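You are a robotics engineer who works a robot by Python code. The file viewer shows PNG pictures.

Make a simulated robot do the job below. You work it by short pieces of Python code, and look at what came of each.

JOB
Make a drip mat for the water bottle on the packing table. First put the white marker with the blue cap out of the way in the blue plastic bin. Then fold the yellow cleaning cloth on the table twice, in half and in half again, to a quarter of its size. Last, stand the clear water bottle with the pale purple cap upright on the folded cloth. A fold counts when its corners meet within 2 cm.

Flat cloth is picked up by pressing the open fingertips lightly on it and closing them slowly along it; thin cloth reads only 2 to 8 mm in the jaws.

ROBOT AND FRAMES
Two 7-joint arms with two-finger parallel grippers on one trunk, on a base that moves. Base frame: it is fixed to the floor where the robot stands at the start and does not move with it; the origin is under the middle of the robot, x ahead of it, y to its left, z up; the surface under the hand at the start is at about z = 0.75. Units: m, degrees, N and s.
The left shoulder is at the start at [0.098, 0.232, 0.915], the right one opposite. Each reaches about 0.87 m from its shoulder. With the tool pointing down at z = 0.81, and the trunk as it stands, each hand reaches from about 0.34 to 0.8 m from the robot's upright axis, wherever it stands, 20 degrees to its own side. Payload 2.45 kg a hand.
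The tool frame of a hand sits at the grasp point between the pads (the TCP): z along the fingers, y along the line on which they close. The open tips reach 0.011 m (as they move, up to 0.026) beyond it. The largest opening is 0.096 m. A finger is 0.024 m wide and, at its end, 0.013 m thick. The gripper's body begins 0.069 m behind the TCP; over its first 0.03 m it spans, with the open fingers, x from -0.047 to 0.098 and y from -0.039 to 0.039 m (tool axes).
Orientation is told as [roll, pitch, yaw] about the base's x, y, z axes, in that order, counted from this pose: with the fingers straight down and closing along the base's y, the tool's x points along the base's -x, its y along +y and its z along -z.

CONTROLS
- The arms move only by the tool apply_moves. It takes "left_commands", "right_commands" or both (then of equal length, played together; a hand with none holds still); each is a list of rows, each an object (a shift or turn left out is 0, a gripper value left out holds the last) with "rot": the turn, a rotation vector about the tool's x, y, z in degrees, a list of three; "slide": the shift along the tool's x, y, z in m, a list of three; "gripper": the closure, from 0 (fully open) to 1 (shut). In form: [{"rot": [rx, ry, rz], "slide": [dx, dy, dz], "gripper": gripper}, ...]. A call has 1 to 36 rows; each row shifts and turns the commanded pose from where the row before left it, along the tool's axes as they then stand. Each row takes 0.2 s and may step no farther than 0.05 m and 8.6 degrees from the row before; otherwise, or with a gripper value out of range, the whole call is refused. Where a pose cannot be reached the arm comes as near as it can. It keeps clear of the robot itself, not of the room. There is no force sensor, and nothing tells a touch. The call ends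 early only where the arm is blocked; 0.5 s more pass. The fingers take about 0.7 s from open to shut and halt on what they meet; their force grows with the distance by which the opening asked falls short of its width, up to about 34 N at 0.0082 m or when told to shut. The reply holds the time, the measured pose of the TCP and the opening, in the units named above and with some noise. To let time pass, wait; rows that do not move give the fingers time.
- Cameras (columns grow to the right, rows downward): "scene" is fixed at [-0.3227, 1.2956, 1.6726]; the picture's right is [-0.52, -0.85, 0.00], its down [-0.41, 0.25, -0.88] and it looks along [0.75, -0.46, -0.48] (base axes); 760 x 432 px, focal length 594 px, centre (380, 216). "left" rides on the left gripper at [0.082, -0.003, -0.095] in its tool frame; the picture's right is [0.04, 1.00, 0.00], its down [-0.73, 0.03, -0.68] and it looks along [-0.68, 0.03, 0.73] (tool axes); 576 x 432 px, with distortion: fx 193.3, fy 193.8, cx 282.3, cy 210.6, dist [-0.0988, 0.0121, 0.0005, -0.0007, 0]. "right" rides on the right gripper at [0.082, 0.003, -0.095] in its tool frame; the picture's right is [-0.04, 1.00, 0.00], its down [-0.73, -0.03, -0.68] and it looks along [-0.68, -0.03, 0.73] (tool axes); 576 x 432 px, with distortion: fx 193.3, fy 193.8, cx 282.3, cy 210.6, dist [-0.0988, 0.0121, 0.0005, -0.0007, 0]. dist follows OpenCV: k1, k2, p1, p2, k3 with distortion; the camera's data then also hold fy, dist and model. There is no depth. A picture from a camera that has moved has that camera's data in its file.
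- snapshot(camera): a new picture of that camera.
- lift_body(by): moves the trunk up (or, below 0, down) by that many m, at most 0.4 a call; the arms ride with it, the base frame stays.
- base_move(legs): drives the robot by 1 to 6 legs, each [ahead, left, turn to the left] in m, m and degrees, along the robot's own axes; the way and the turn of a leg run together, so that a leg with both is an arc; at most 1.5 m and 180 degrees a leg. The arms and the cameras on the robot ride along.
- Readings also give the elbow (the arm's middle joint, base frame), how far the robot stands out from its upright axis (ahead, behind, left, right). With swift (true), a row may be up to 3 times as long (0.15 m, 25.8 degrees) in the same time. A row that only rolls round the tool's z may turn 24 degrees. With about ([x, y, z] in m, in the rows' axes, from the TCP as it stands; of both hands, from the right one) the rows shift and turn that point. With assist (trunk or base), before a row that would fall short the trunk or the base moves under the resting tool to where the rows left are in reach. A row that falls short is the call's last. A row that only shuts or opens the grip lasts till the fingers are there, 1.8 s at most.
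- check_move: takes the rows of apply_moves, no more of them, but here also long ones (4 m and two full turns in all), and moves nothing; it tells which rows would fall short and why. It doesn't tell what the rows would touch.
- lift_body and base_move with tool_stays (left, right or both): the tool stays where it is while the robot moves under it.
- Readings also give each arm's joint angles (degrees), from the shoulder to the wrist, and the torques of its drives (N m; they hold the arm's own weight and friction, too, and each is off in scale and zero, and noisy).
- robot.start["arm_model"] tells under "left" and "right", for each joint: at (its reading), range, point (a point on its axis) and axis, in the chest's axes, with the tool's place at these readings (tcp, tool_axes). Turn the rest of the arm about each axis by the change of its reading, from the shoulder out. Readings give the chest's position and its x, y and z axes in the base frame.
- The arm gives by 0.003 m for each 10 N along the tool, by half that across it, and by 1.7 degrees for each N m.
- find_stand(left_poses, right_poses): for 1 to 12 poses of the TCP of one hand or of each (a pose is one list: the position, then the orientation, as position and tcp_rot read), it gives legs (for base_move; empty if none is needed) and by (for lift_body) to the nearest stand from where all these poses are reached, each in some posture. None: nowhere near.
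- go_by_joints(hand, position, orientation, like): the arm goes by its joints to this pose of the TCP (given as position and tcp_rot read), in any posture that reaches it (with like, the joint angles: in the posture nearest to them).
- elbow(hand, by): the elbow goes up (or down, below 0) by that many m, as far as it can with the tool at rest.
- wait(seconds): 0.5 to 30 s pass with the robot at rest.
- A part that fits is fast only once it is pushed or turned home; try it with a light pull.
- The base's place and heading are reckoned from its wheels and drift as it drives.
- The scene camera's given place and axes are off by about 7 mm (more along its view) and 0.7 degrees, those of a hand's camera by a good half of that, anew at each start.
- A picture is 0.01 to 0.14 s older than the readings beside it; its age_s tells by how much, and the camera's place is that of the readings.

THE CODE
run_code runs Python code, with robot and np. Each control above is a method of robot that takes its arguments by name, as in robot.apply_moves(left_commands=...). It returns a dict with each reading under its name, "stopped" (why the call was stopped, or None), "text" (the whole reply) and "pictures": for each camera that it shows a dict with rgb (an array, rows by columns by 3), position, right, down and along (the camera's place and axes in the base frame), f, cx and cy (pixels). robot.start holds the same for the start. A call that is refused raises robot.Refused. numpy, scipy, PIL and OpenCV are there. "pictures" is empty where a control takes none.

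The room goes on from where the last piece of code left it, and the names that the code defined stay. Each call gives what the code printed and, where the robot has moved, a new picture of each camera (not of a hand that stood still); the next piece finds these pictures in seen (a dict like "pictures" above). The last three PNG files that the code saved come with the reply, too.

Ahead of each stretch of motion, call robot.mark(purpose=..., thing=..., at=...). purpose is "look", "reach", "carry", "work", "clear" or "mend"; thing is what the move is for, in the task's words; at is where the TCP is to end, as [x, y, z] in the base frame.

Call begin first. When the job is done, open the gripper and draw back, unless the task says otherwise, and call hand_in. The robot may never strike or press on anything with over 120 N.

Request:
begin()

```text
The code runs in /workdir/runs/start0.
t: 0.0
left_position: [0.3837, 0.4213, 1.1282]
left_tcp_rot: [0.0, 0.0, 0.1]
left_finger_gap: 0.096
left_joint angles: [27.0, 138.3, 21.7, 81.3, 139.5, -115.4, 11.1]
left_joint torques: [5.67, 10.78, 5.37, -4.69, 0.01, 0.03, 0.1]
left_elbow: [0.1004, 0.4517, 1.1793]
right_position: [0.5212, -0.0163, 1.1301]
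right_tcp_rot: [0.1, 0.0, 0.0]
right_finger_gap: 0.0961
right_joint angles: [165.3, 0.6, -110.1, 45.1, -38.8, 114.9, -133.4]
right_joint torques: [20.02, 7.17, 4.72, -2.95, 0.06, -0.01, 0.15]
right_elbow: [0.3111, -0.2069, 1.1835]
trunk travel left (down, up): [-0.09, 0.477]
robot x, y, heading: [-0.0051, 0.0005, 0.1]
stands out: [0.576, 0.305, 0.531, 0.294]
chest position: [0.0842, 0.0013, 0.9225]
chest axes: [[0.9244, -0.0009, -0.3813], [0.0, 1.0, -0.0024], [0.3813, 0.0022, 0.9244]]
at 0 s; pictures: scene, right, left
```

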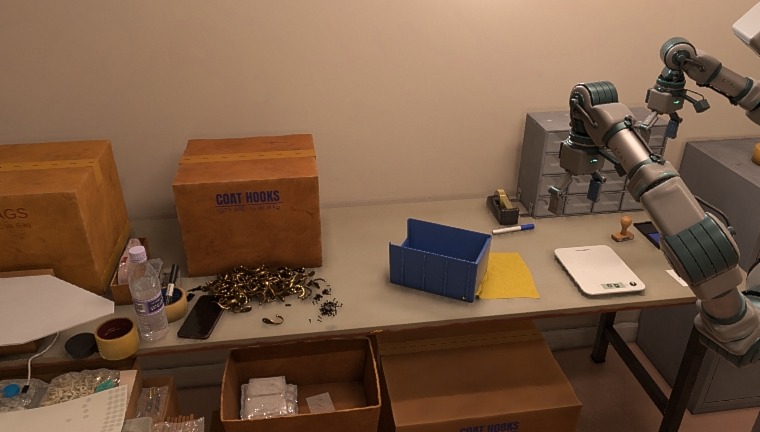

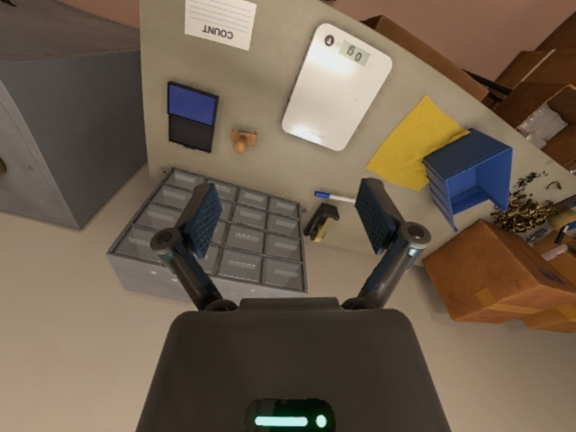

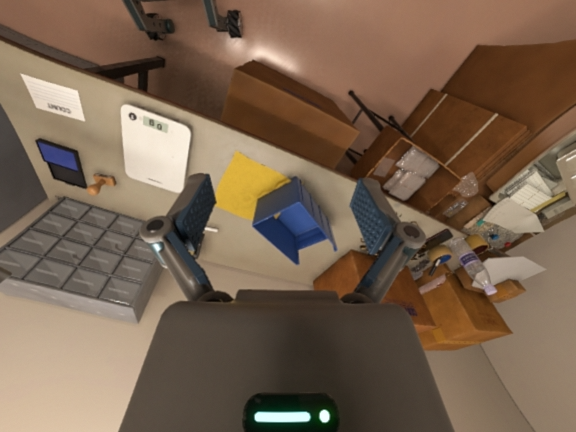

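```python
import cv2, json
from PIL import Image
st=robot.start
print(st.keys())
print(st['arm_model'])
for k,p in st['pictures'].items():
    print(k,{a:(b if a!='rgb' else b.shape) for a,b in p.items()})
    Image.fromarray(p['rgb']).save(f'/workdir/s0_{k}.png')
def crop(p,box,s,name):
    im=Image.fromarray(p['rgb']).crop(box); im=im.resize((im.width*s,im.height*s),Image.BICUBIC); im.save(name)
crop(st['pictures']['scene'],(370,170,690,330),4,'c1.png')
crop(st['pictures']['scene'],(40,220,260,380),5,'c2.png')
crop(st['pictures']['right'],(290,70,540,260),5,'c3.png')
```

```text
dict_keys(['stopped', 'text', 't', 'left_position', 'left_tcp_rot', 'left_finger_gap', 'left_joint angles', 'left_joint torques', 'left_elbow', 'right_position', 'right_tcp_rot', 'right_finger_gap', 'right_joint angles', 'right_joint torques', 'right_elbow', 'trunk travel left (down, up)', 'robot x, y, heading', 'stands out', 'chest position', 'chest axes', 'pictures', 'arm_model'])
{'left': {'at': [26.99, 138.33, 21.74, 81.3, 139.46, -115.42, 11.06], 'range': [[-66.0, 170.0], [-23.0, 147.0], [-147.0, 147.0], [2.0, 144.0], [-164.0, 164.0], [-115.0, 115.0], [-172.0, 172.0]], 'point': [[0.0148, 0.1592, 0.0001], [0.0148, 0.2302, 0.0003], [-0.0205, 0.2984, 0.0688], [-0.0813, 0.4493, 0.2483], [-0.0287, 0.4528, 0.3401], [0.112, 0.4154, 0.4989], [0.1332, 0.4156, 0.4481]], 'axis': [[0.0009, -1.0, -0.0022], [0.8888, -0.0002, 0.4584], [0.343, -0.663, -0.6654], [0.6116, 0.6953, -0.3775], [-0.6529, 0.174, -0.7372], [-0.1743, -0.9816, -0.0773], [-0.3855, -0.0042, 0.9227]], 'slides': [False, False, False, False, False, False, False], 'tcp': [0.1916, 0.4162, 0.3082], 'tool_axes': [[-0.9227, -0.0011, -0.3855], [-0.0026, 1.0, 0.0035], [0.3855, 0.0042, -0.9227]]}, 'right': {'at': [165.34, 0.6, -110.1, 45.09, -38.79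, 114.91, -133.44], 'range': [[-66.0, 170.0], [-23.0, 147.0], [-147.0, 147.0], [2.0, 144.0], [-164.0, 164.0], [-115.0, 115.0], [-172.0, 172.0]], 'point': [[0.0151, -0.1636, -0.0006], [0.0152, -0.2346, -0.0007], [0.0407, -0.2359, 0.099], [0.1105, -0.2103, 0.3295], [0.1504, -0.1641, 0.416], [0.2392, -0.0227, 0.552], [0.2604, -0.0224, 0.5013]], 'axis': [[0.0009, -1.0, -0.0022], [0.9687, 0.0014, -0.2481], [0.2481, -0.0124, 0.9687], [-0.9092, 0.3422, 0.2372], [0.412, 0.6567, 0.6317], [-0.6709, 0.6877, -0.2774], [0.3858, 0.0041, -0.9226]], 'slides': [False, False, False, False, False, False, False], 'tcp': [0.3189, -0.0218, 0.3614], 'tool_axes': [[-0.9226, 0.0002, -0.3858], [-0.0014, 1.0, 0.0039], [0.3858, 0.0041, -0.9226]]}}
scene {'position': array([-0.3227,  1.2956,  1.6726]), 'right': array([-0.521 , -0.8536,  0.    ]), 'down': array([-0.4089,  0.2496, -0.8778]), 'along': array([ 0.7493, -0.4573, -0.4791]), 'f': 593.5, 'cx': 380.0, 'cy': 216.0, 'age_s': 0.071, 'rgb': (432, 760, 3)}
right {'position': array([ 0.4399, -0.0127,  1.2244]), 'right': array([ 4.220e-02,  9.991e-01, -3.000e-04]), 'down': array([ 0.7332, -0.0308,  0.6794]), 'along': array([ 0.6788, -0.0289, -0.7338]), 'f': 193.3, 'cx': 282.3, 'cy': 210.6, 'fy': 193.8, 'dist': array([-0.0988,  0.0121,  0.0005, -0.0007,  0.    ]), 'model': 'radial', 'age_s': 0.041, 'rgb': (432, 576, 3)}
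left {'position': array([0.3021, 0.4182, 1.2221]), 'right': array([-4.120e-02,  9.992e-01,  6.000e-04]), 'down': array([0.7344, 0.0298, 0.6781]), 'along': array([ 0.6774,  0.0284, -0.735 ]), 'f': 193.3, 'cx': 282.3, 'cy': 210.6, 'fy': 193.8, 'dist': array([-0.0988,  0.0121,  0.0005, -0.0007,  0.    ]), 'model': 'radial', 'age_s': 0.028, 'rgb': (432, 576, 3)}
at 0 s; pictures: c1.png, c2.png, c3.png
```

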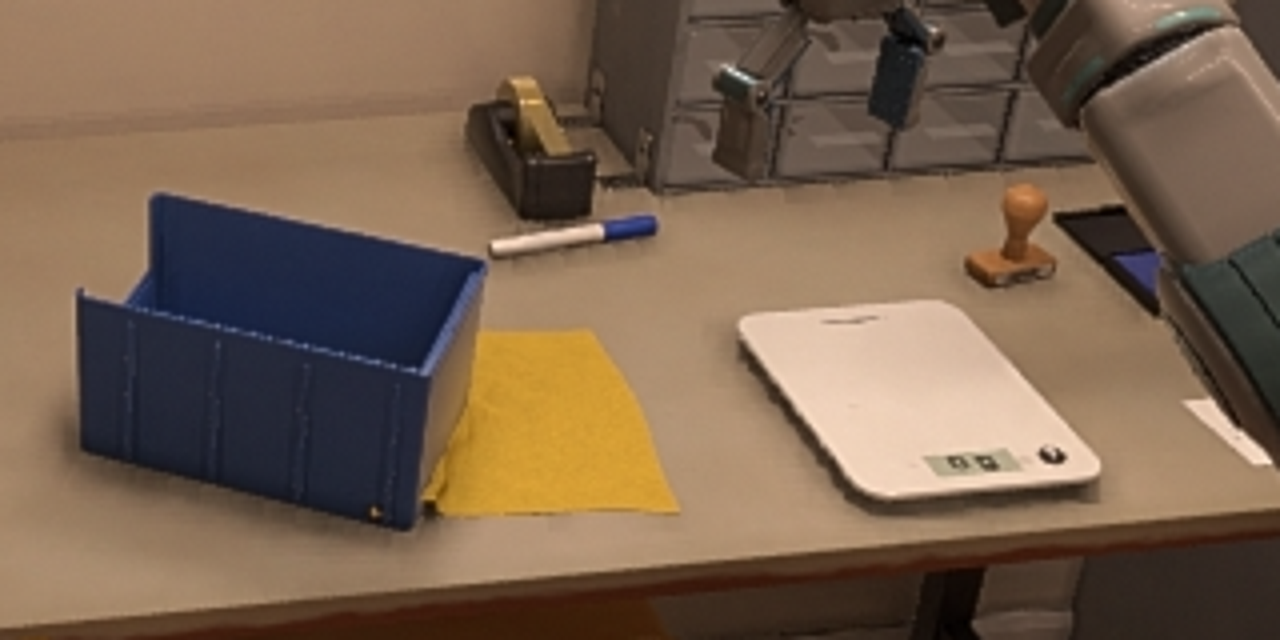

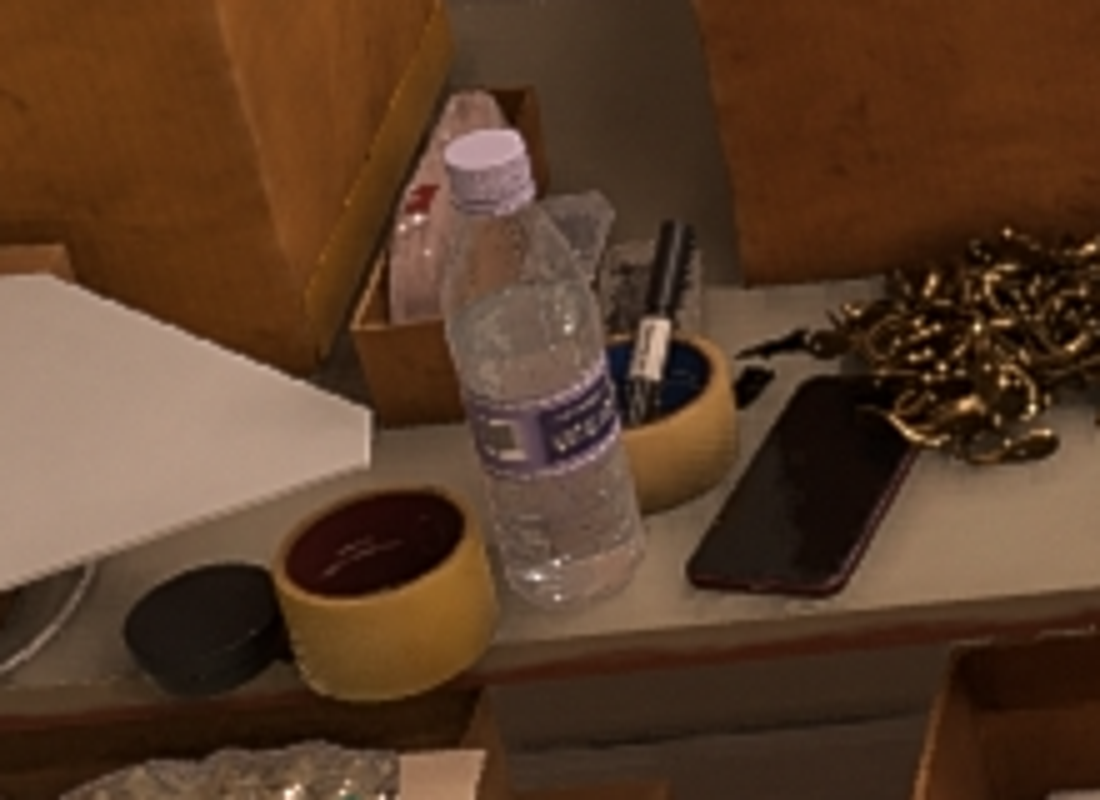

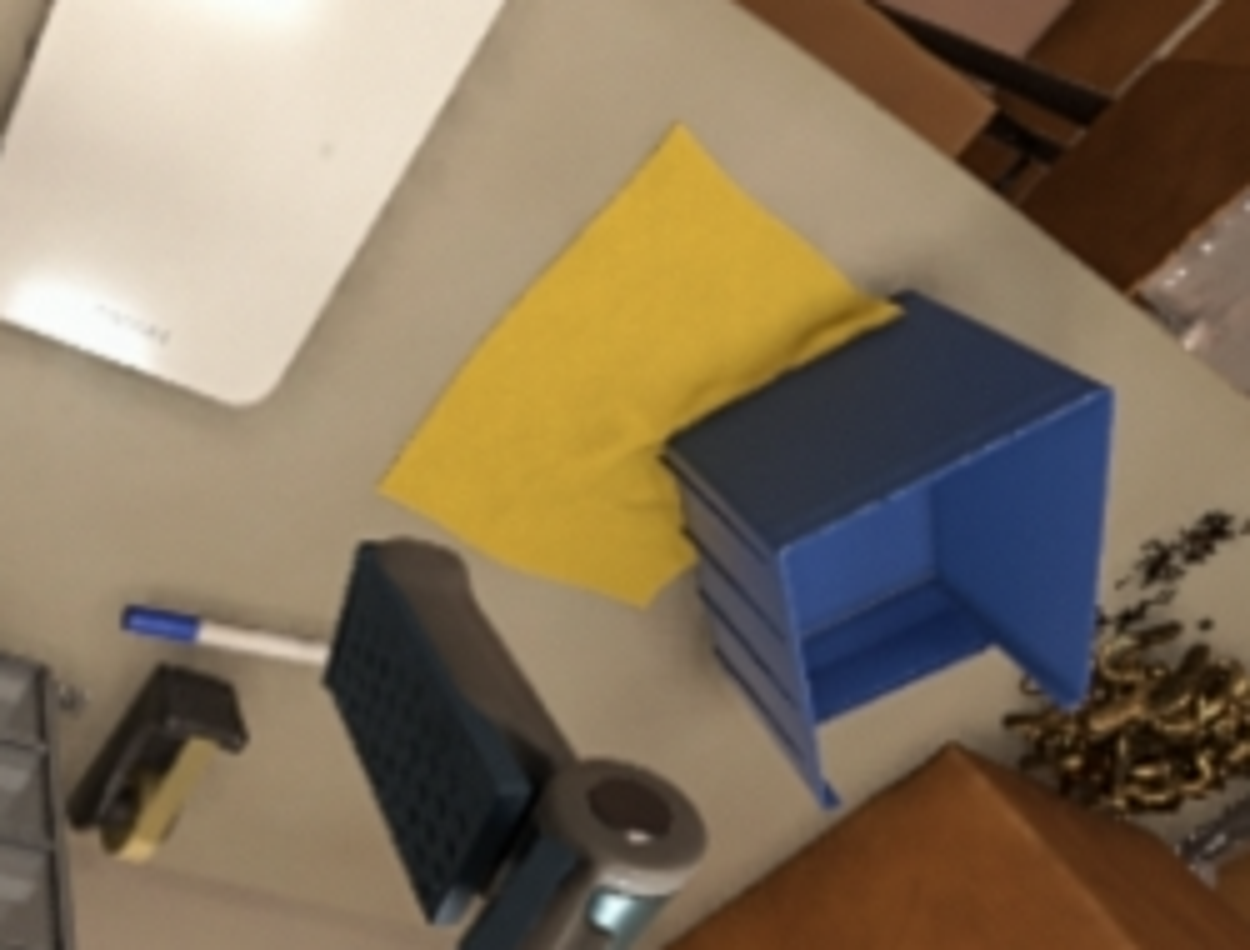

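```python
from scipy.spatial.transform import Rotation as Rot
def ray(p,u,v):
    if 'dist' in p:
        K=np.array([[p['f'],0,p['cx']],[0,p['fy'],p['cy']],[0,0,1.]])
        xy=cv2.undistortPointsIter(np.array([[[u,v]]],float),K,np.array(p['dist'],float),None,None,(cv2.TERM_CRITERIA_COUNT|cv2.TERM_CRITERIA_EPS,100,1e-9))[0,0]
    else: xy=((u-p['cx'])/p['f'],(v-p['cy'])/p['f'])
    d=xy[0]*np.array(p['right'])+xy[1]*np.array(p['down'])+np.array(p['along'])
    return np.array(p['position'],float),d/np.linalg.norm(d)
def onz(p,u,v,z=0.75):
    o,d=ray(p,u,v); return o+d*(z-o[2])/d[2]
def proj(p,P):
    P=np.asarray(P,float); q=P-np.array(p['position'])
    Z=q@np.array(p['along']); x=q@np.array(p['right'])/Z; y=q@np.array(p['down'])/Z
    if 'dist' in p:
        k1,k2,p1,p2,k3=p['dist']; r2=x*x+y*y; f=1+k1*r2+k2*r2*r2+k3*r2**3
        x,y=x*f+2*p1*x*y+p2*(r2+2*x*x), y*f+p1*(r2+2*y*y)+2*p2*x*y
        u=p['f']*x+p['cx']; v=p['fy']*y+p['cy']
        u=np.where((Z>0)&(r2<5),u,-1e4)
    else: u=p['f']*x+p['cx']; v=p['f']*y+p['cy']
    return np.stack([u,v],-1)
def tri(obs):
    A=np.zeros((3,3));b=np.zeros(3);rs=[]
    for p,u,v in obs:
        o,d=ray(p,u,v); M=np.eye(3)-np.outer(d,d); A+=M;b+=M@o; rs.append((o,M))
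    X=np.linalg.solve(A,b); return X,[round(float(np.linalg.norm(M@(X-o))),4) for o,M in rs]
def ortho(p,x0,x1,y0,y1,z=0.75,s=2000,name=None,grid=0.05):
    # up = +x, left = +y
    xs=np.arange(x1,x0,-1/s); ys=np.arange(y1,y0,-1/s)
    X,Y=np.meshgrid(xs,ys,indexing='ij')
    uv=proj(p,np.stack([X,Y,np.full_like(X,z)],-1)).astype(np.float32)
    im=cv2.remap(p['rgb'],uv[...,0],uv[...,1],cv2.INTER_CUBIC)
    im=np.ascontiguousarray(im)
    if grid:
        ov=im.copy()
        for x in np.arange(np.ceil(x0/grid)*grid,x1,grid):
            r=int(round((x1-x)*s)); cv2.line(ov,(0,r),(im.shape[1],r),(255,255,255),1); cv2.putText(im,f'{x:.2f}',(2,r-2),0,0.45,(0,255,0),1);cv2.putText(ov,f'{x:.2f}',(2,r-2),0,0.45,(0,255,0),1)
        for y in np.arange(np.ceil(y0/grid)*grid,y1,grid):
            c=int(round((y1-y)*s)); cv2.line(ov,(c,0),(c,im.shape[0]),(255,255,255),1); cv2.putText(im,f'{y:.2f}',(c+2,12),0,0.45,(0,255,0),1);cv2.putText(ov,f'{y:.2f}',(c+2,12),0,0.45,(0,255,0),1)
        im=cv2.addWeighted(im,0.7,ov,0.3,0)
    if name: Image.fromarray(im).save(name)
    return im
S0=st['pictures']
for k in ['scene','right','left']:
    ortho(S0[k],0.3,1.0,-0.1,0.75,name=f'o_{k}.png',s=1400)
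```

```text
at 0 s; pictures: o_scene.png, o_right.png, o_left.png
```

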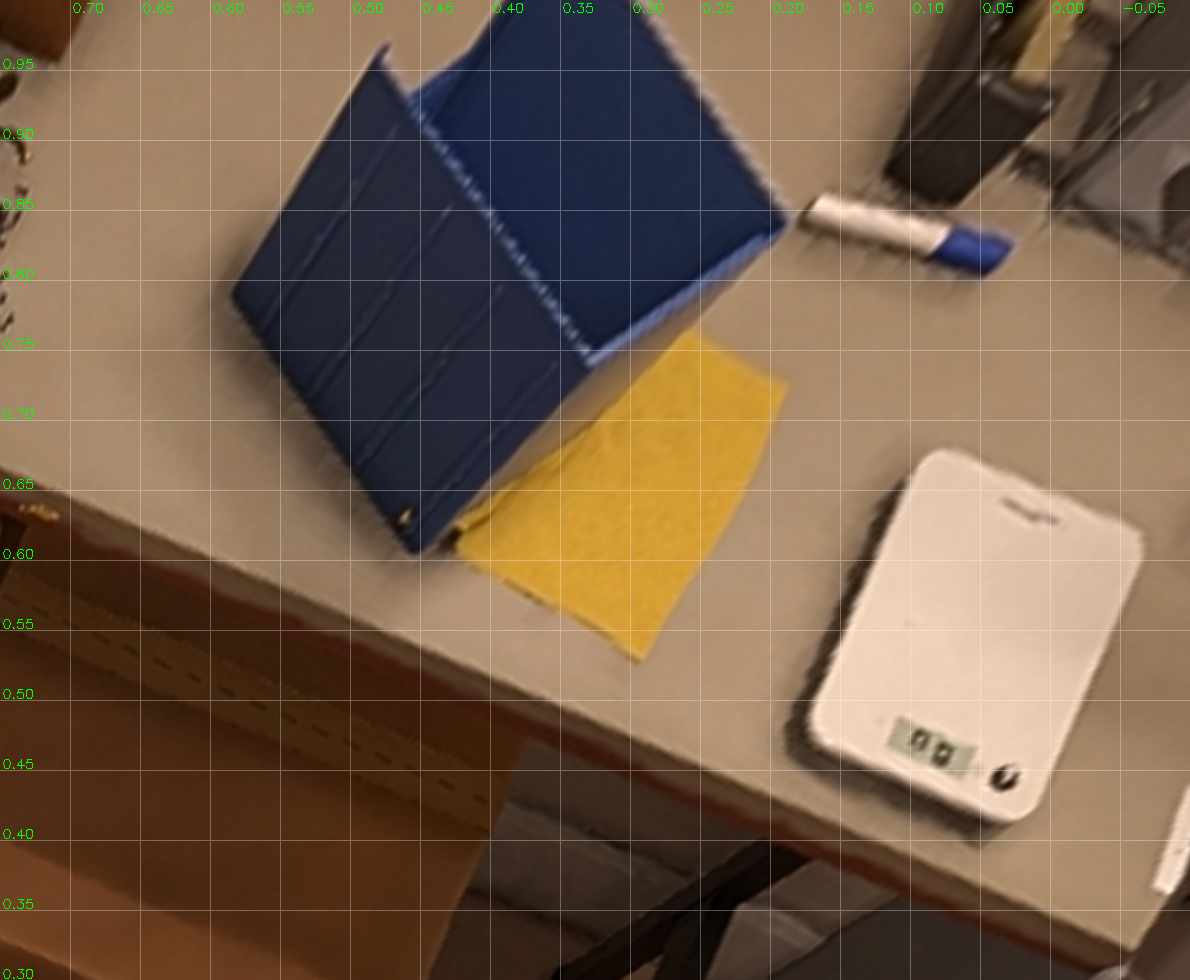

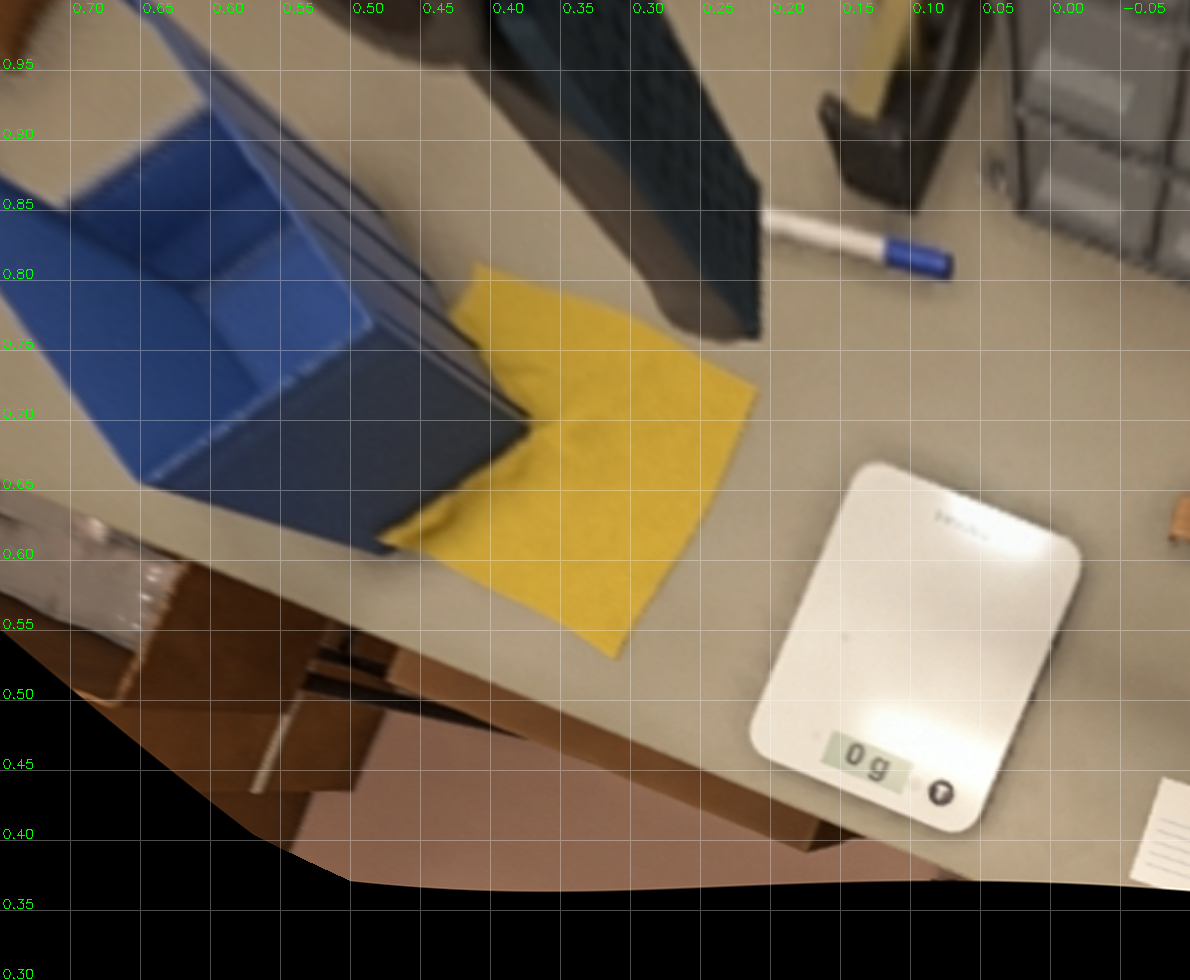

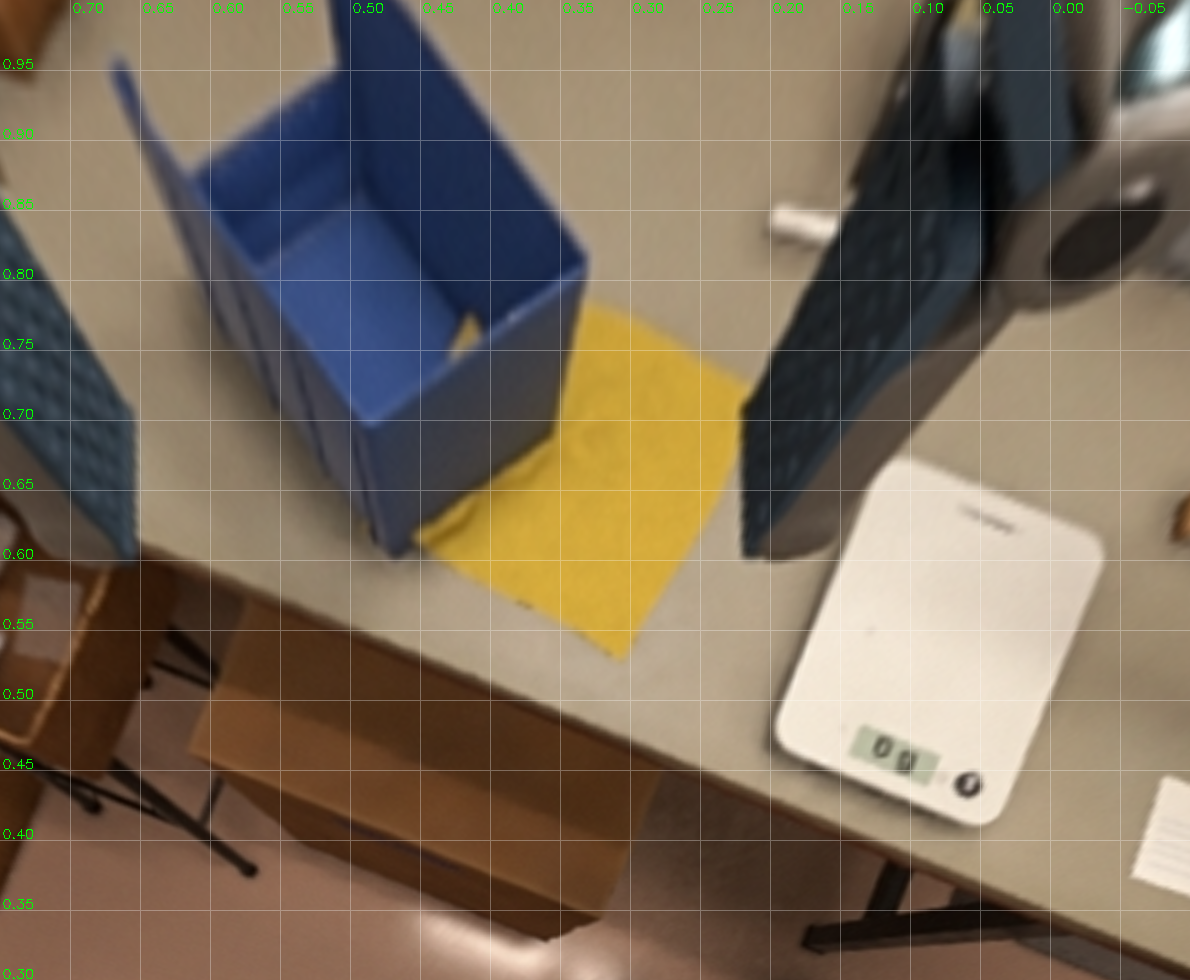

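```python
crop(S0['left'],(200,135,350,275),8,'c1.png')
crop(S0['scene'],(380,205,550,315),7,'c2.png')
crop(S0['right'],(400,110,530,240),8,'c3.png')
```

```text
at 0 s; pictures: c1.png, c2.png, c3.png
```

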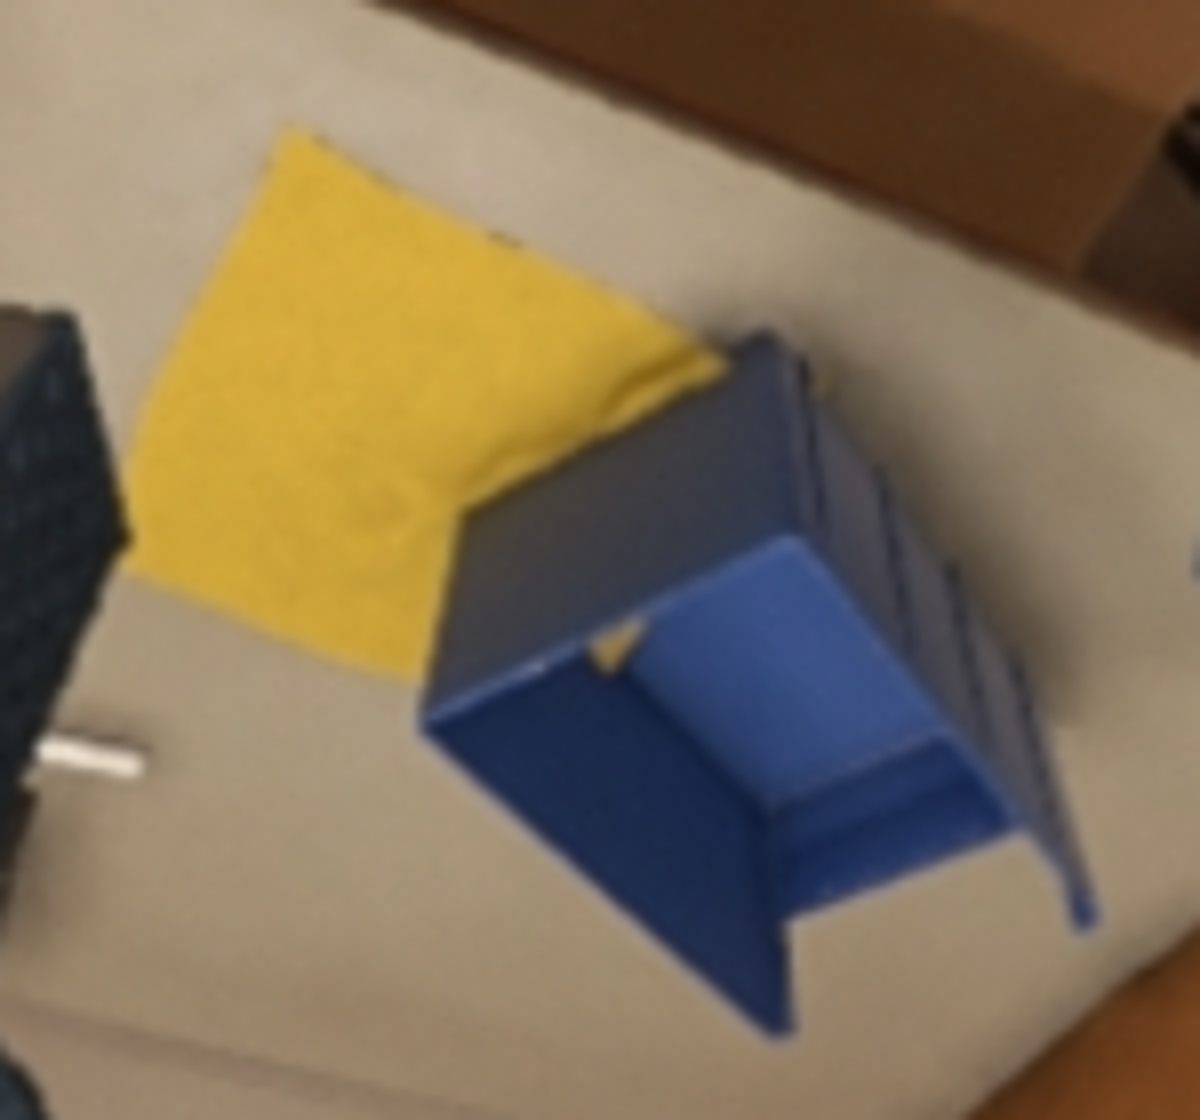

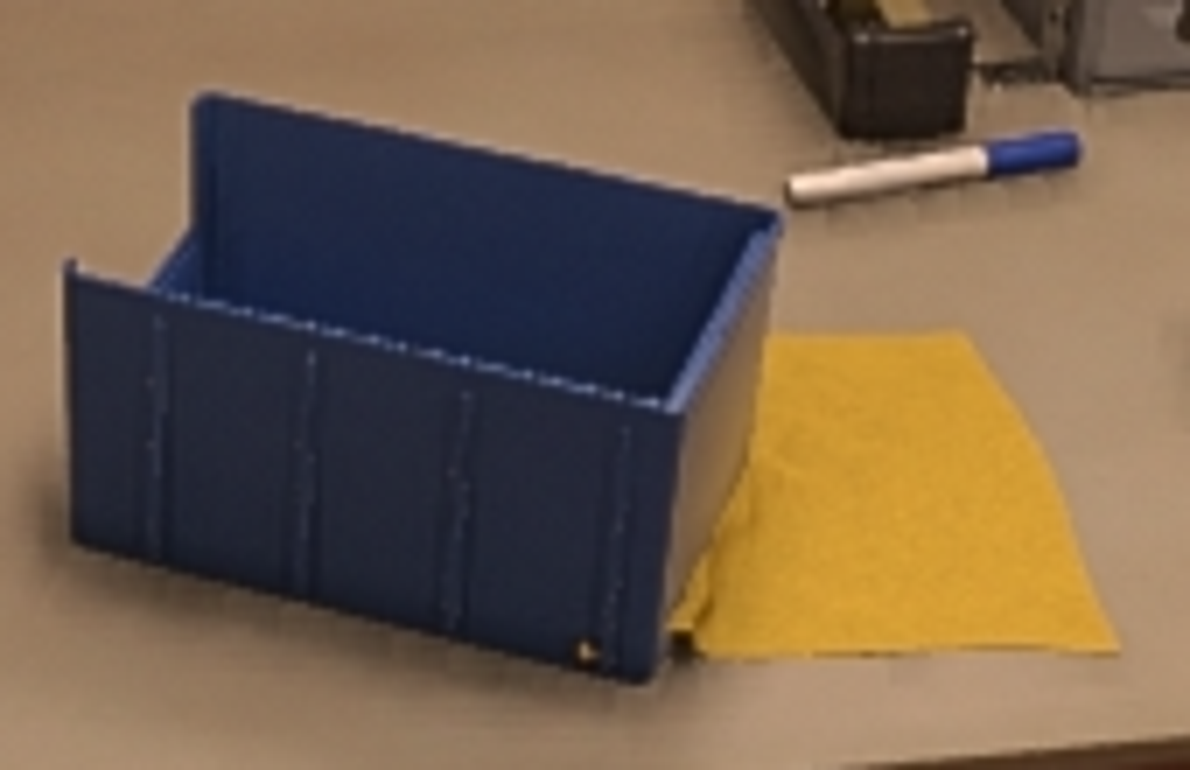

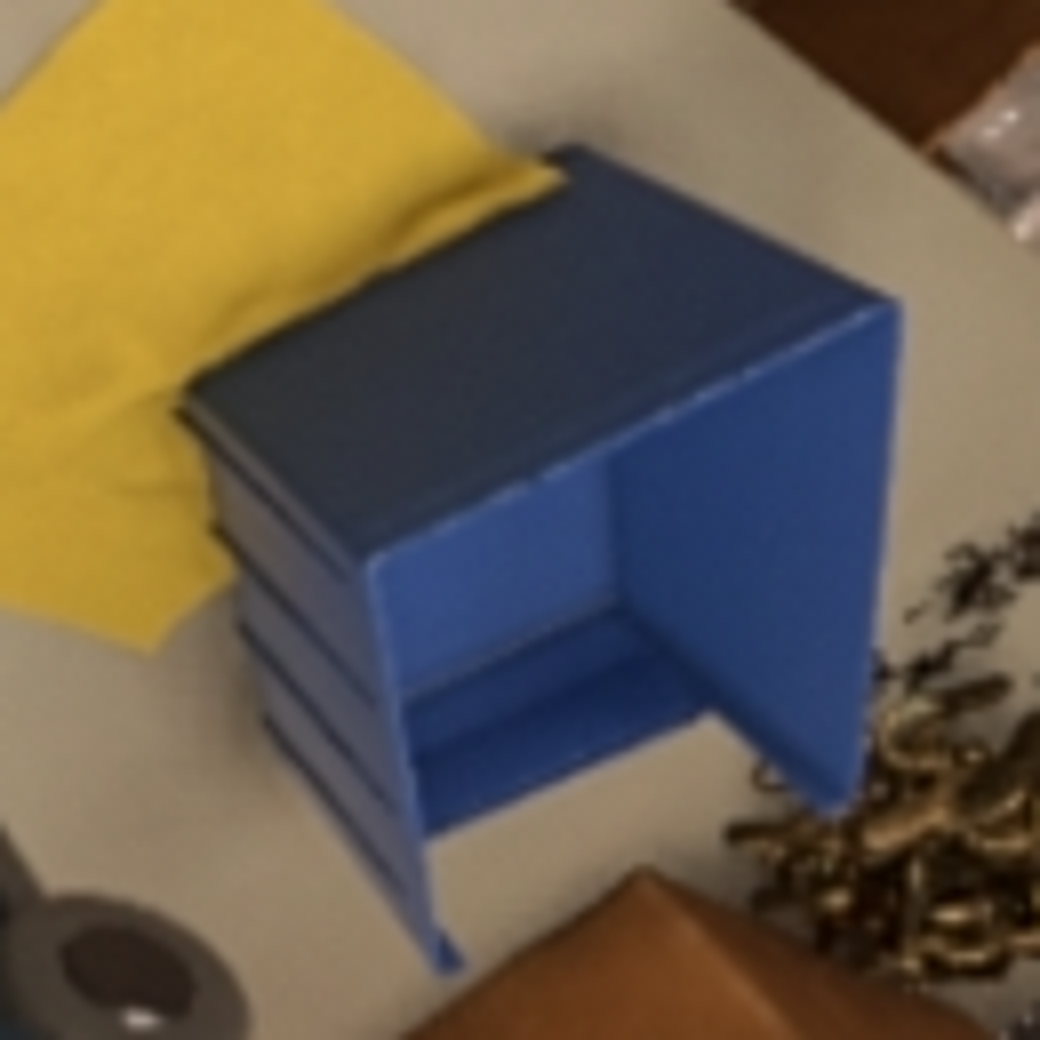

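```python
L,Rr,Sc=S0['left'],S0['right'],S0['scene']
def l(x,y): return (L,200+x/8-.5,135+y/8-.5)
def s(x,y): return (Sc,380+x/7,205+y/7)
def r(x,y): return (Rr,400+x/8-.5,110+y/8-.5)
def r5(x,y): return (Rr,290+x/5-.5,70+y/5-.5)
pts={'clothNR':[l(290,122),s(1120,653),r5(680,123)],
'clothFR':[s(966,330),r5(378,490)],
'binTopNL':[l(797,537),s(675,408),r(897,303)],
'binTopNR':[l(422,722),s(780,213),r(368,560)],
'binTopFL':[l(1085,925),s(68,262),r(835,812)],
'binTopFR':[l(782,1035),s(200,96),r(447,972)],
'binBotNL':[l(768,330),s(648,685),r(577,146)],
'binBotNR':[l(462,515),r(185,390)],
'markerTail':[l(143,765),s(787,192)],
'markerCap':[s(1082,148),r5(124,617)],
'markerCapStart':[s(987,158),r5(198,630)],
}
for k,v in pts.items():
    X,e=tri(v); print(k,X.round(4),e, [onz(*o).round(3)[:2] for o in v])
    if len(v)==3: print('    LR',tri([v[0],v[2]]))
crop(S0['left'],(400,200,530,330),8,'c1.png')
ortho(Sc,0.2,1.4,-0.6,1.9,name='o_scene.png',s=520,grid=0.1);
```

```text
clothNR [0.5232 0.305  0.7582] [0.0032, 0.0062, 0.005] [array([0.527, 0.306]), array([0.525, 0.293]), array([0.53 , 0.312])]
    LR (array([0.5269346 , 0.30781846, 0.75456262]), [0.002, 0.002])
clothFR [0.7108 0.2015 0.7642] [0.0032, 0.0032] [array([0.722, 0.186]), array([0.723, 0.21 ])]
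binTopNL [0.5913 0.4666 0.88  ] [0.004, 0.003, 0.0045] [array([0.696, 0.488]), array([0.739, 0.328]), array([0.655, 0.649])]
    LR (array([0.5951342 , 0.47073803, 0.87560713]), [0.003, 0.003])
binTopNR [0.6745 0.3495 0.8793] [0.0062, 0.0049, 0.004] [array([0.81 , 0.332]), array([0.837, 0.189]), array([0.768, 0.484])]
    LR (array([0.68145011, 0.35443277, 0.87195454]), [0.0018, 0.0018])
binTopFL [0.7794 0.5956 0.8808] [0.0056, 0.0024, 0.0042] [array([0.951, 0.665]), array([0.964, 0.476]), array([0.916, 0.83 ])]
    LR (array([0.78532513, 0.60182117, 0.87508821]), [0.0038, 0.0038])
binTopFR [0.8584 0.4856 0.8801] [0.0064, 0.0039, 0.0035] [array([1.059, 0.517]), array([1.057, 0.346]), array([1.021, 0.672])]
    LR (array([0.86782175, 0.49229022, 0.87223153]), [0.0024, 0.0024])
binBotNL [0.5952 0.4652 0.7605] [0.0025, 0.0044, 0.0048] [array([0.601, 0.469]), array([0.601, 0.454]), array([0.604, 0.478])]
    LR (array([0.59894418, 0.46862487, 0.75703504]), [0.0025, 0.0025])
binBotNR [0.6831 0.3579 0.7644] [0.0037, 0.0037] [array([0.69 , 0.355]), array([0.695, 0.372])]
markerTail [0.805  0.216  0.7848] [0.0001, 0.0001] [array([0.845, 0.2  ]), array([0.849, 0.174])]
markerCap [0.7856 0.0654 0.7741] [0.0034, 0.0034] [array([0.81 , 0.035]), array([0.808, 0.071])]
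markerCapStart [0.7968 0.1101 0.7759] [0.0023, 0.0023] [array([0.825, 0.077]), array([0.82 , 0.118])]
at 0 s; pictures: c1.png, o_scene.png
```

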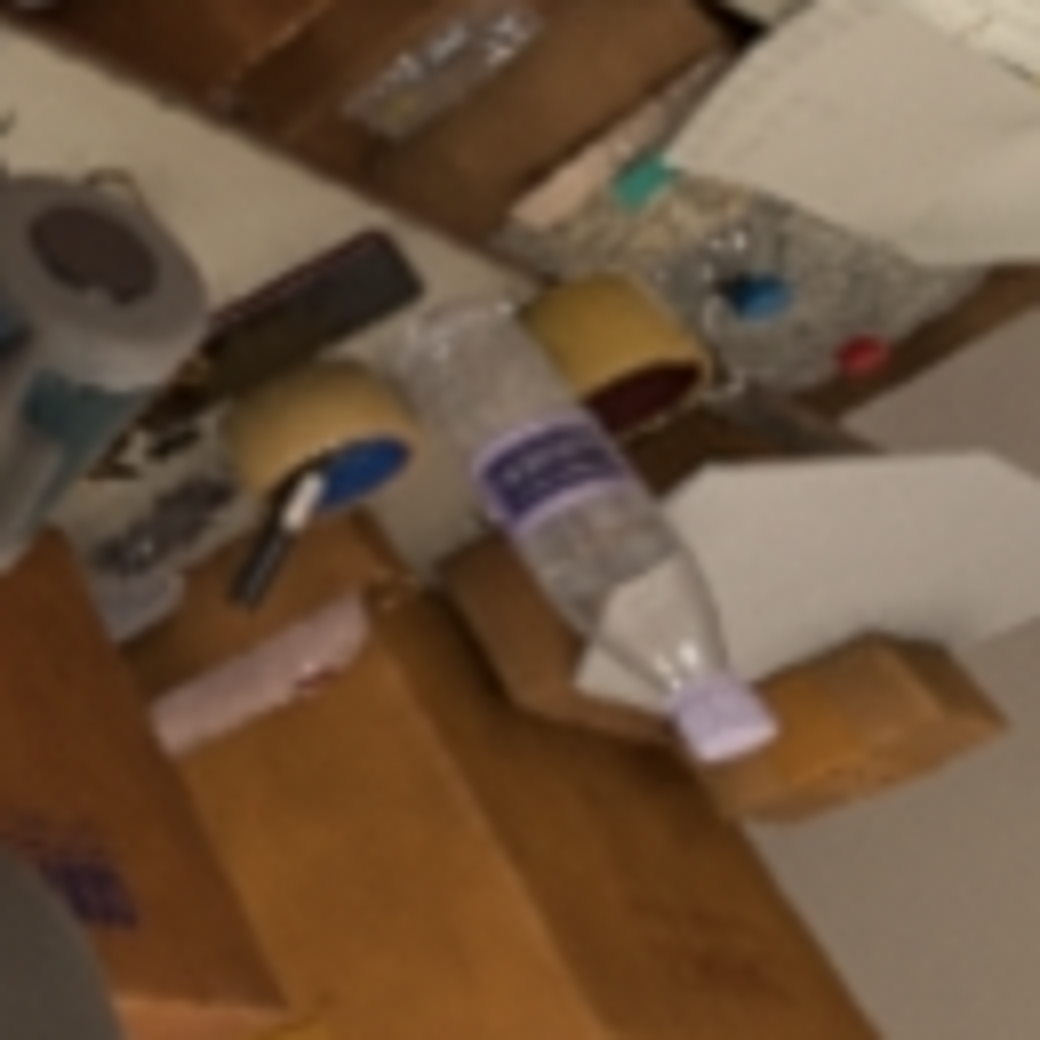

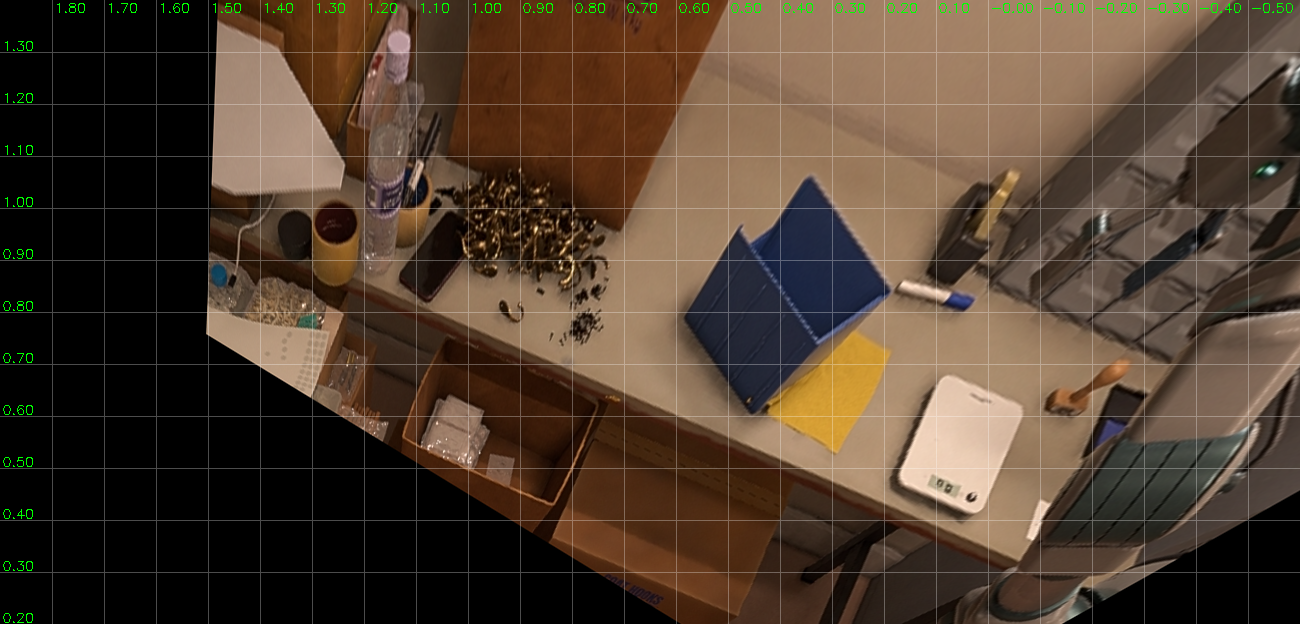

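```python
crop(Sc,(0,290,760,432),2,'c1.png')
crop(L,(100,0,576,260),3,'c2.png')
ortho(L,-0.4,1.2,-0.5,1.9,z=0.0,name='o_left.png',s=520,grid=0.1);
```

```text
at 0 s; pictures: c1.png, c2.png, o_left.png
```

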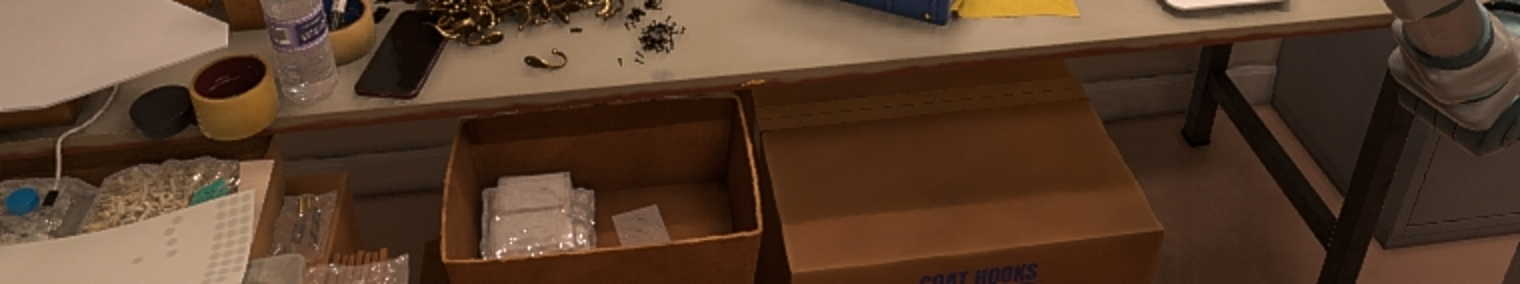

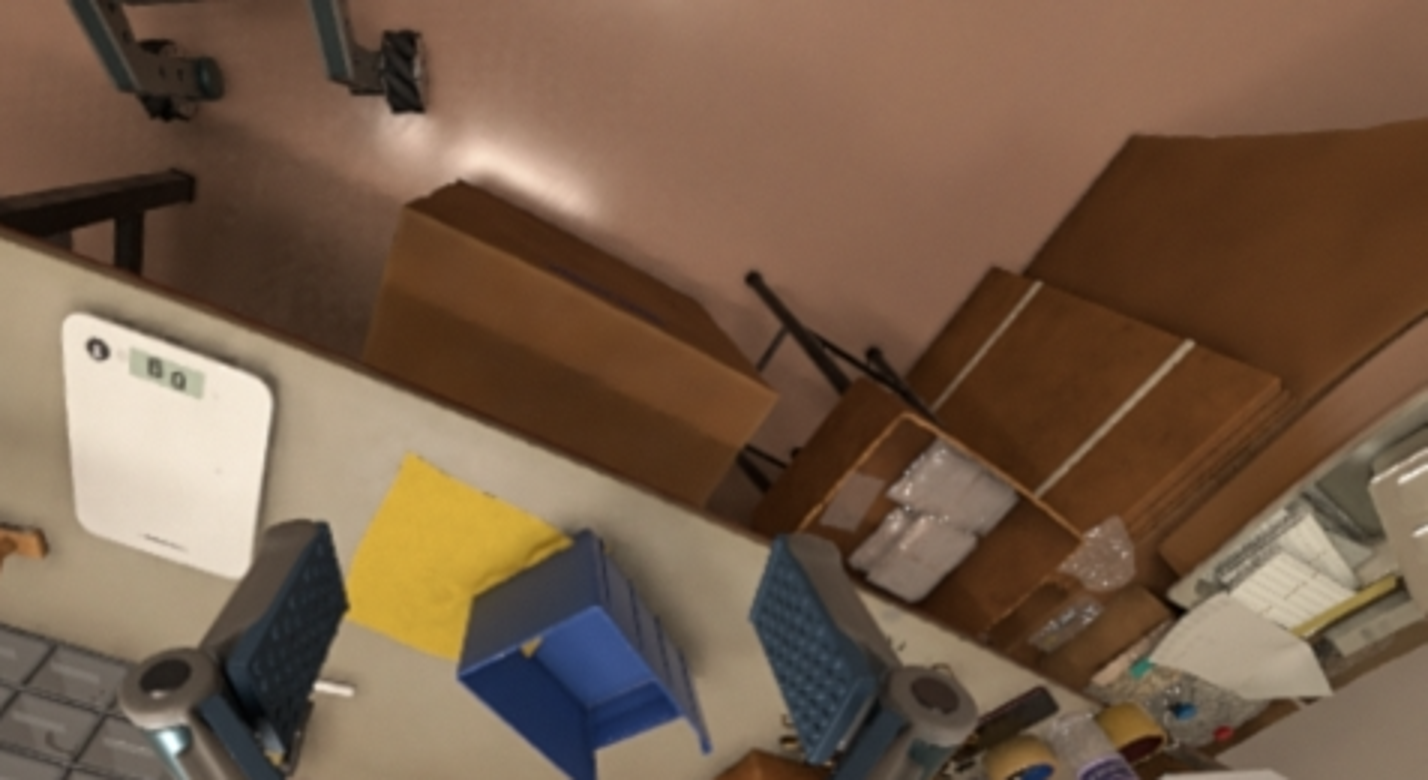

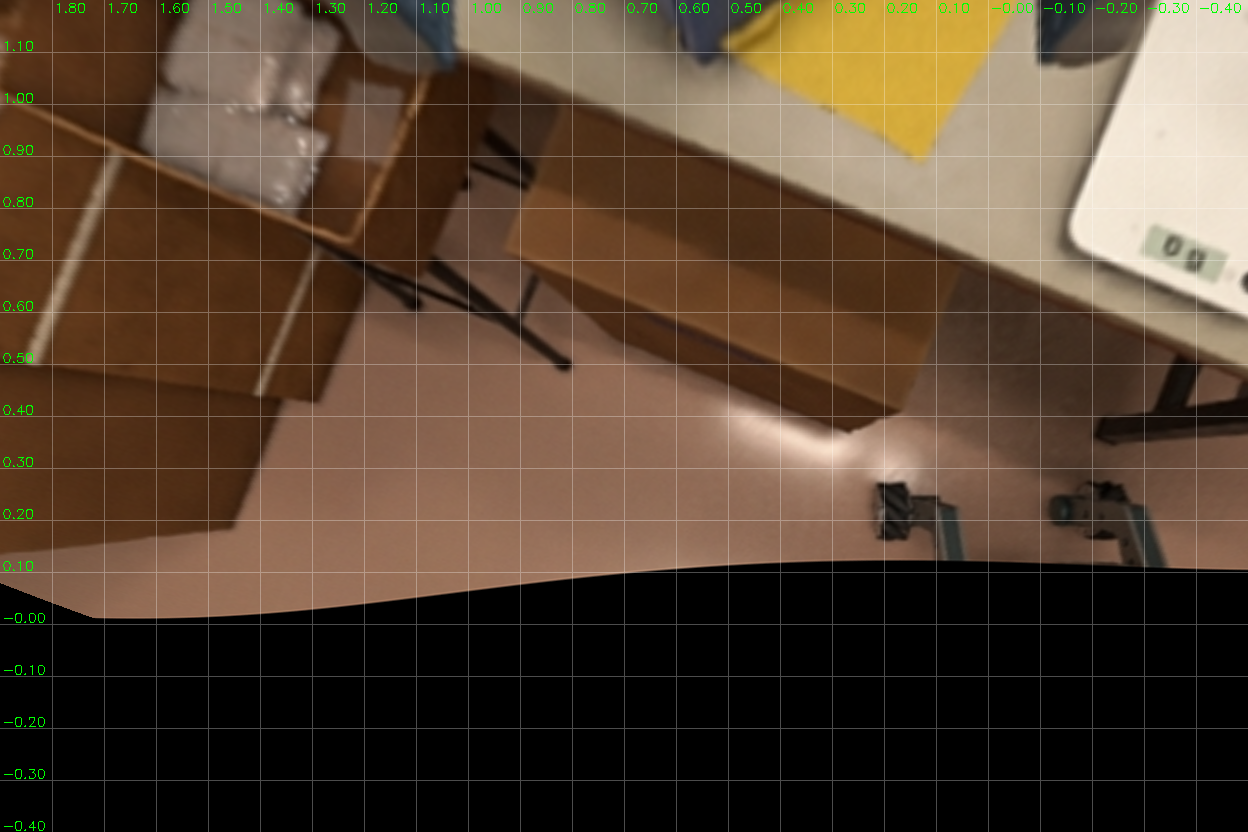

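```python
R0=np.diag([-1.,1,-1])
def Rof(rpy): return Rot.from_euler('xyz',rpy,degrees=True).as_matrix()@R0
def rpy_of(R): return Rot.from_matrix(R@R0.T).as_euler('xyz',degrees=True)
AM=st['arm_model']
def fk(hand,q):
    m=AM[hand]; P=np.array(m['tcp']); Rm=np.array(m['tool_axes']).T
    pts=[np.array(p) for p in m['point']]
    T=np.eye(4); out=[]
    for i in range(7):
        out.append(T[:3,:3]@pts[i]+T[:3,3])
        a=np.array(m['axis'][i]);a/=np.linalg.norm(a)
        Ri=Rot.from_rotvec(a*np.radians(q[i]-m['at'][i])).as_matrix()
        Ti=np.eye(4);Ti[:3,:3]=Ri;Ti[:3,3]=pts[i]-Ri@pts[i]
        T=T@Ti
    return T[:3,:3]@P+T[:3,3],T[:3,:3]@Rm,out
def l3(x,y): return (L,100+x/3-.5,y/3-.5)
def s2(x,y): return (Sc,x/2,290+y/2)
nT=np.array([0.922,-0.387,0]);nT/=np.linalg.norm(nT); tT=np.array([-nT[1],nT[0],0])
def ab(P): return np.array([P@nT,P@tT,P[2]]).round(3)
for k,v in {'boxTR':[l3(405,207),s2(1163,232)],'boxTL':[l3(778,397),s2(793,274)],'openFR':[l3(908,414),s2(760,231)],'openFL':[l3(1085,540),s2(443,262)],
  'cap':[(L,400+738/8-.5,200+748/8-.5),(Sc,40+484/5,220+148/5)],'botbase':[(L,400+455/8-.5,200+335/8-.5),(Sc,40+578/5,220+570/5)]}.items():
    X,e=tri(v);print(k,X.round(3),e,ab(X))
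for u,v in [(460,180),(690,295),(752,272),(425,113),(390,113),(195,120),(192,185)]:
    X=onz(*l3(u,v),z=0); print((u,v),X.round(3),ab(X))
print(robot.find_stand(right_poses=[[0.815,0.13,0.775,0,0,74],[0.745,0.49,0.79,0,0,36],[0.745,0.49,0.92,0,0,36]])['text'])
print(robot.find_stand(left_poses=[[0.815,0.13,0.775,0,0,-106],[0.745,0.49,0.79,0,0,-144]])['text'])
print(robot.find_stand(left_poses=[[0.815,0.13,0.775,0,0,74],[0.745,0.49,0.79,0,0,36]])['text'])
```

```text
boxTR [0.363 0.268 0.498] [0.0049, 0.0049] [0.231 0.388 0.498]
boxTL [0.548 0.717 0.505] [0.0009, 0.0009] [0.228 0.873 0.505]
openFR [0.501 0.793 0.662] [0.0, 0.0] [0.155 0.925 0.662]
openFL [0.639 1.11  0.659] [0.0043, 0.0043] [0.16  1.271 0.659]
cap [0.877 1.176 0.993] [0.0033, 0.0033] [0.354 1.424 0.993]
botbase [0.872 1.178 0.766] [0.003, 0.003] [0.348 1.424 0.766]
(460, 180) [0.369 0.269 0.   ] [0.236 0.391 0.   ]
(690, 295) [0.537 0.701 0.   ] [0.224 0.854 0.   ]
(752, 272) [0.488 0.812 0.   ] [0.136 0.937 0.   ]
(425, 113) [0.272 0.215 0.   ] [0.168 0.303 0.   ]
(390, 113) [0.272 0.156 0.   ] [0.19 0.25 0.  ]
(195, 120) [ 0.275 -0.179  0.   ] [ 0.323 -0.059  0.   ]
(192, 185) [ 0.372 -0.212  0.   ] [ 0.425 -0.052  0.   ]
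legs: [[0.075, 0.3, 0.0], [0.0, 0.0, 60.0]]
by: 0.0
legs: [[0.15, 0.0, 0.0], [0.0, 0.0, -30.0]]
by: 0.0
legs: [[0.15, 0.0, 0.0], [0.0, 0.0, -30.0]]
by: 0.0
at 0 s; pictures: scene
```

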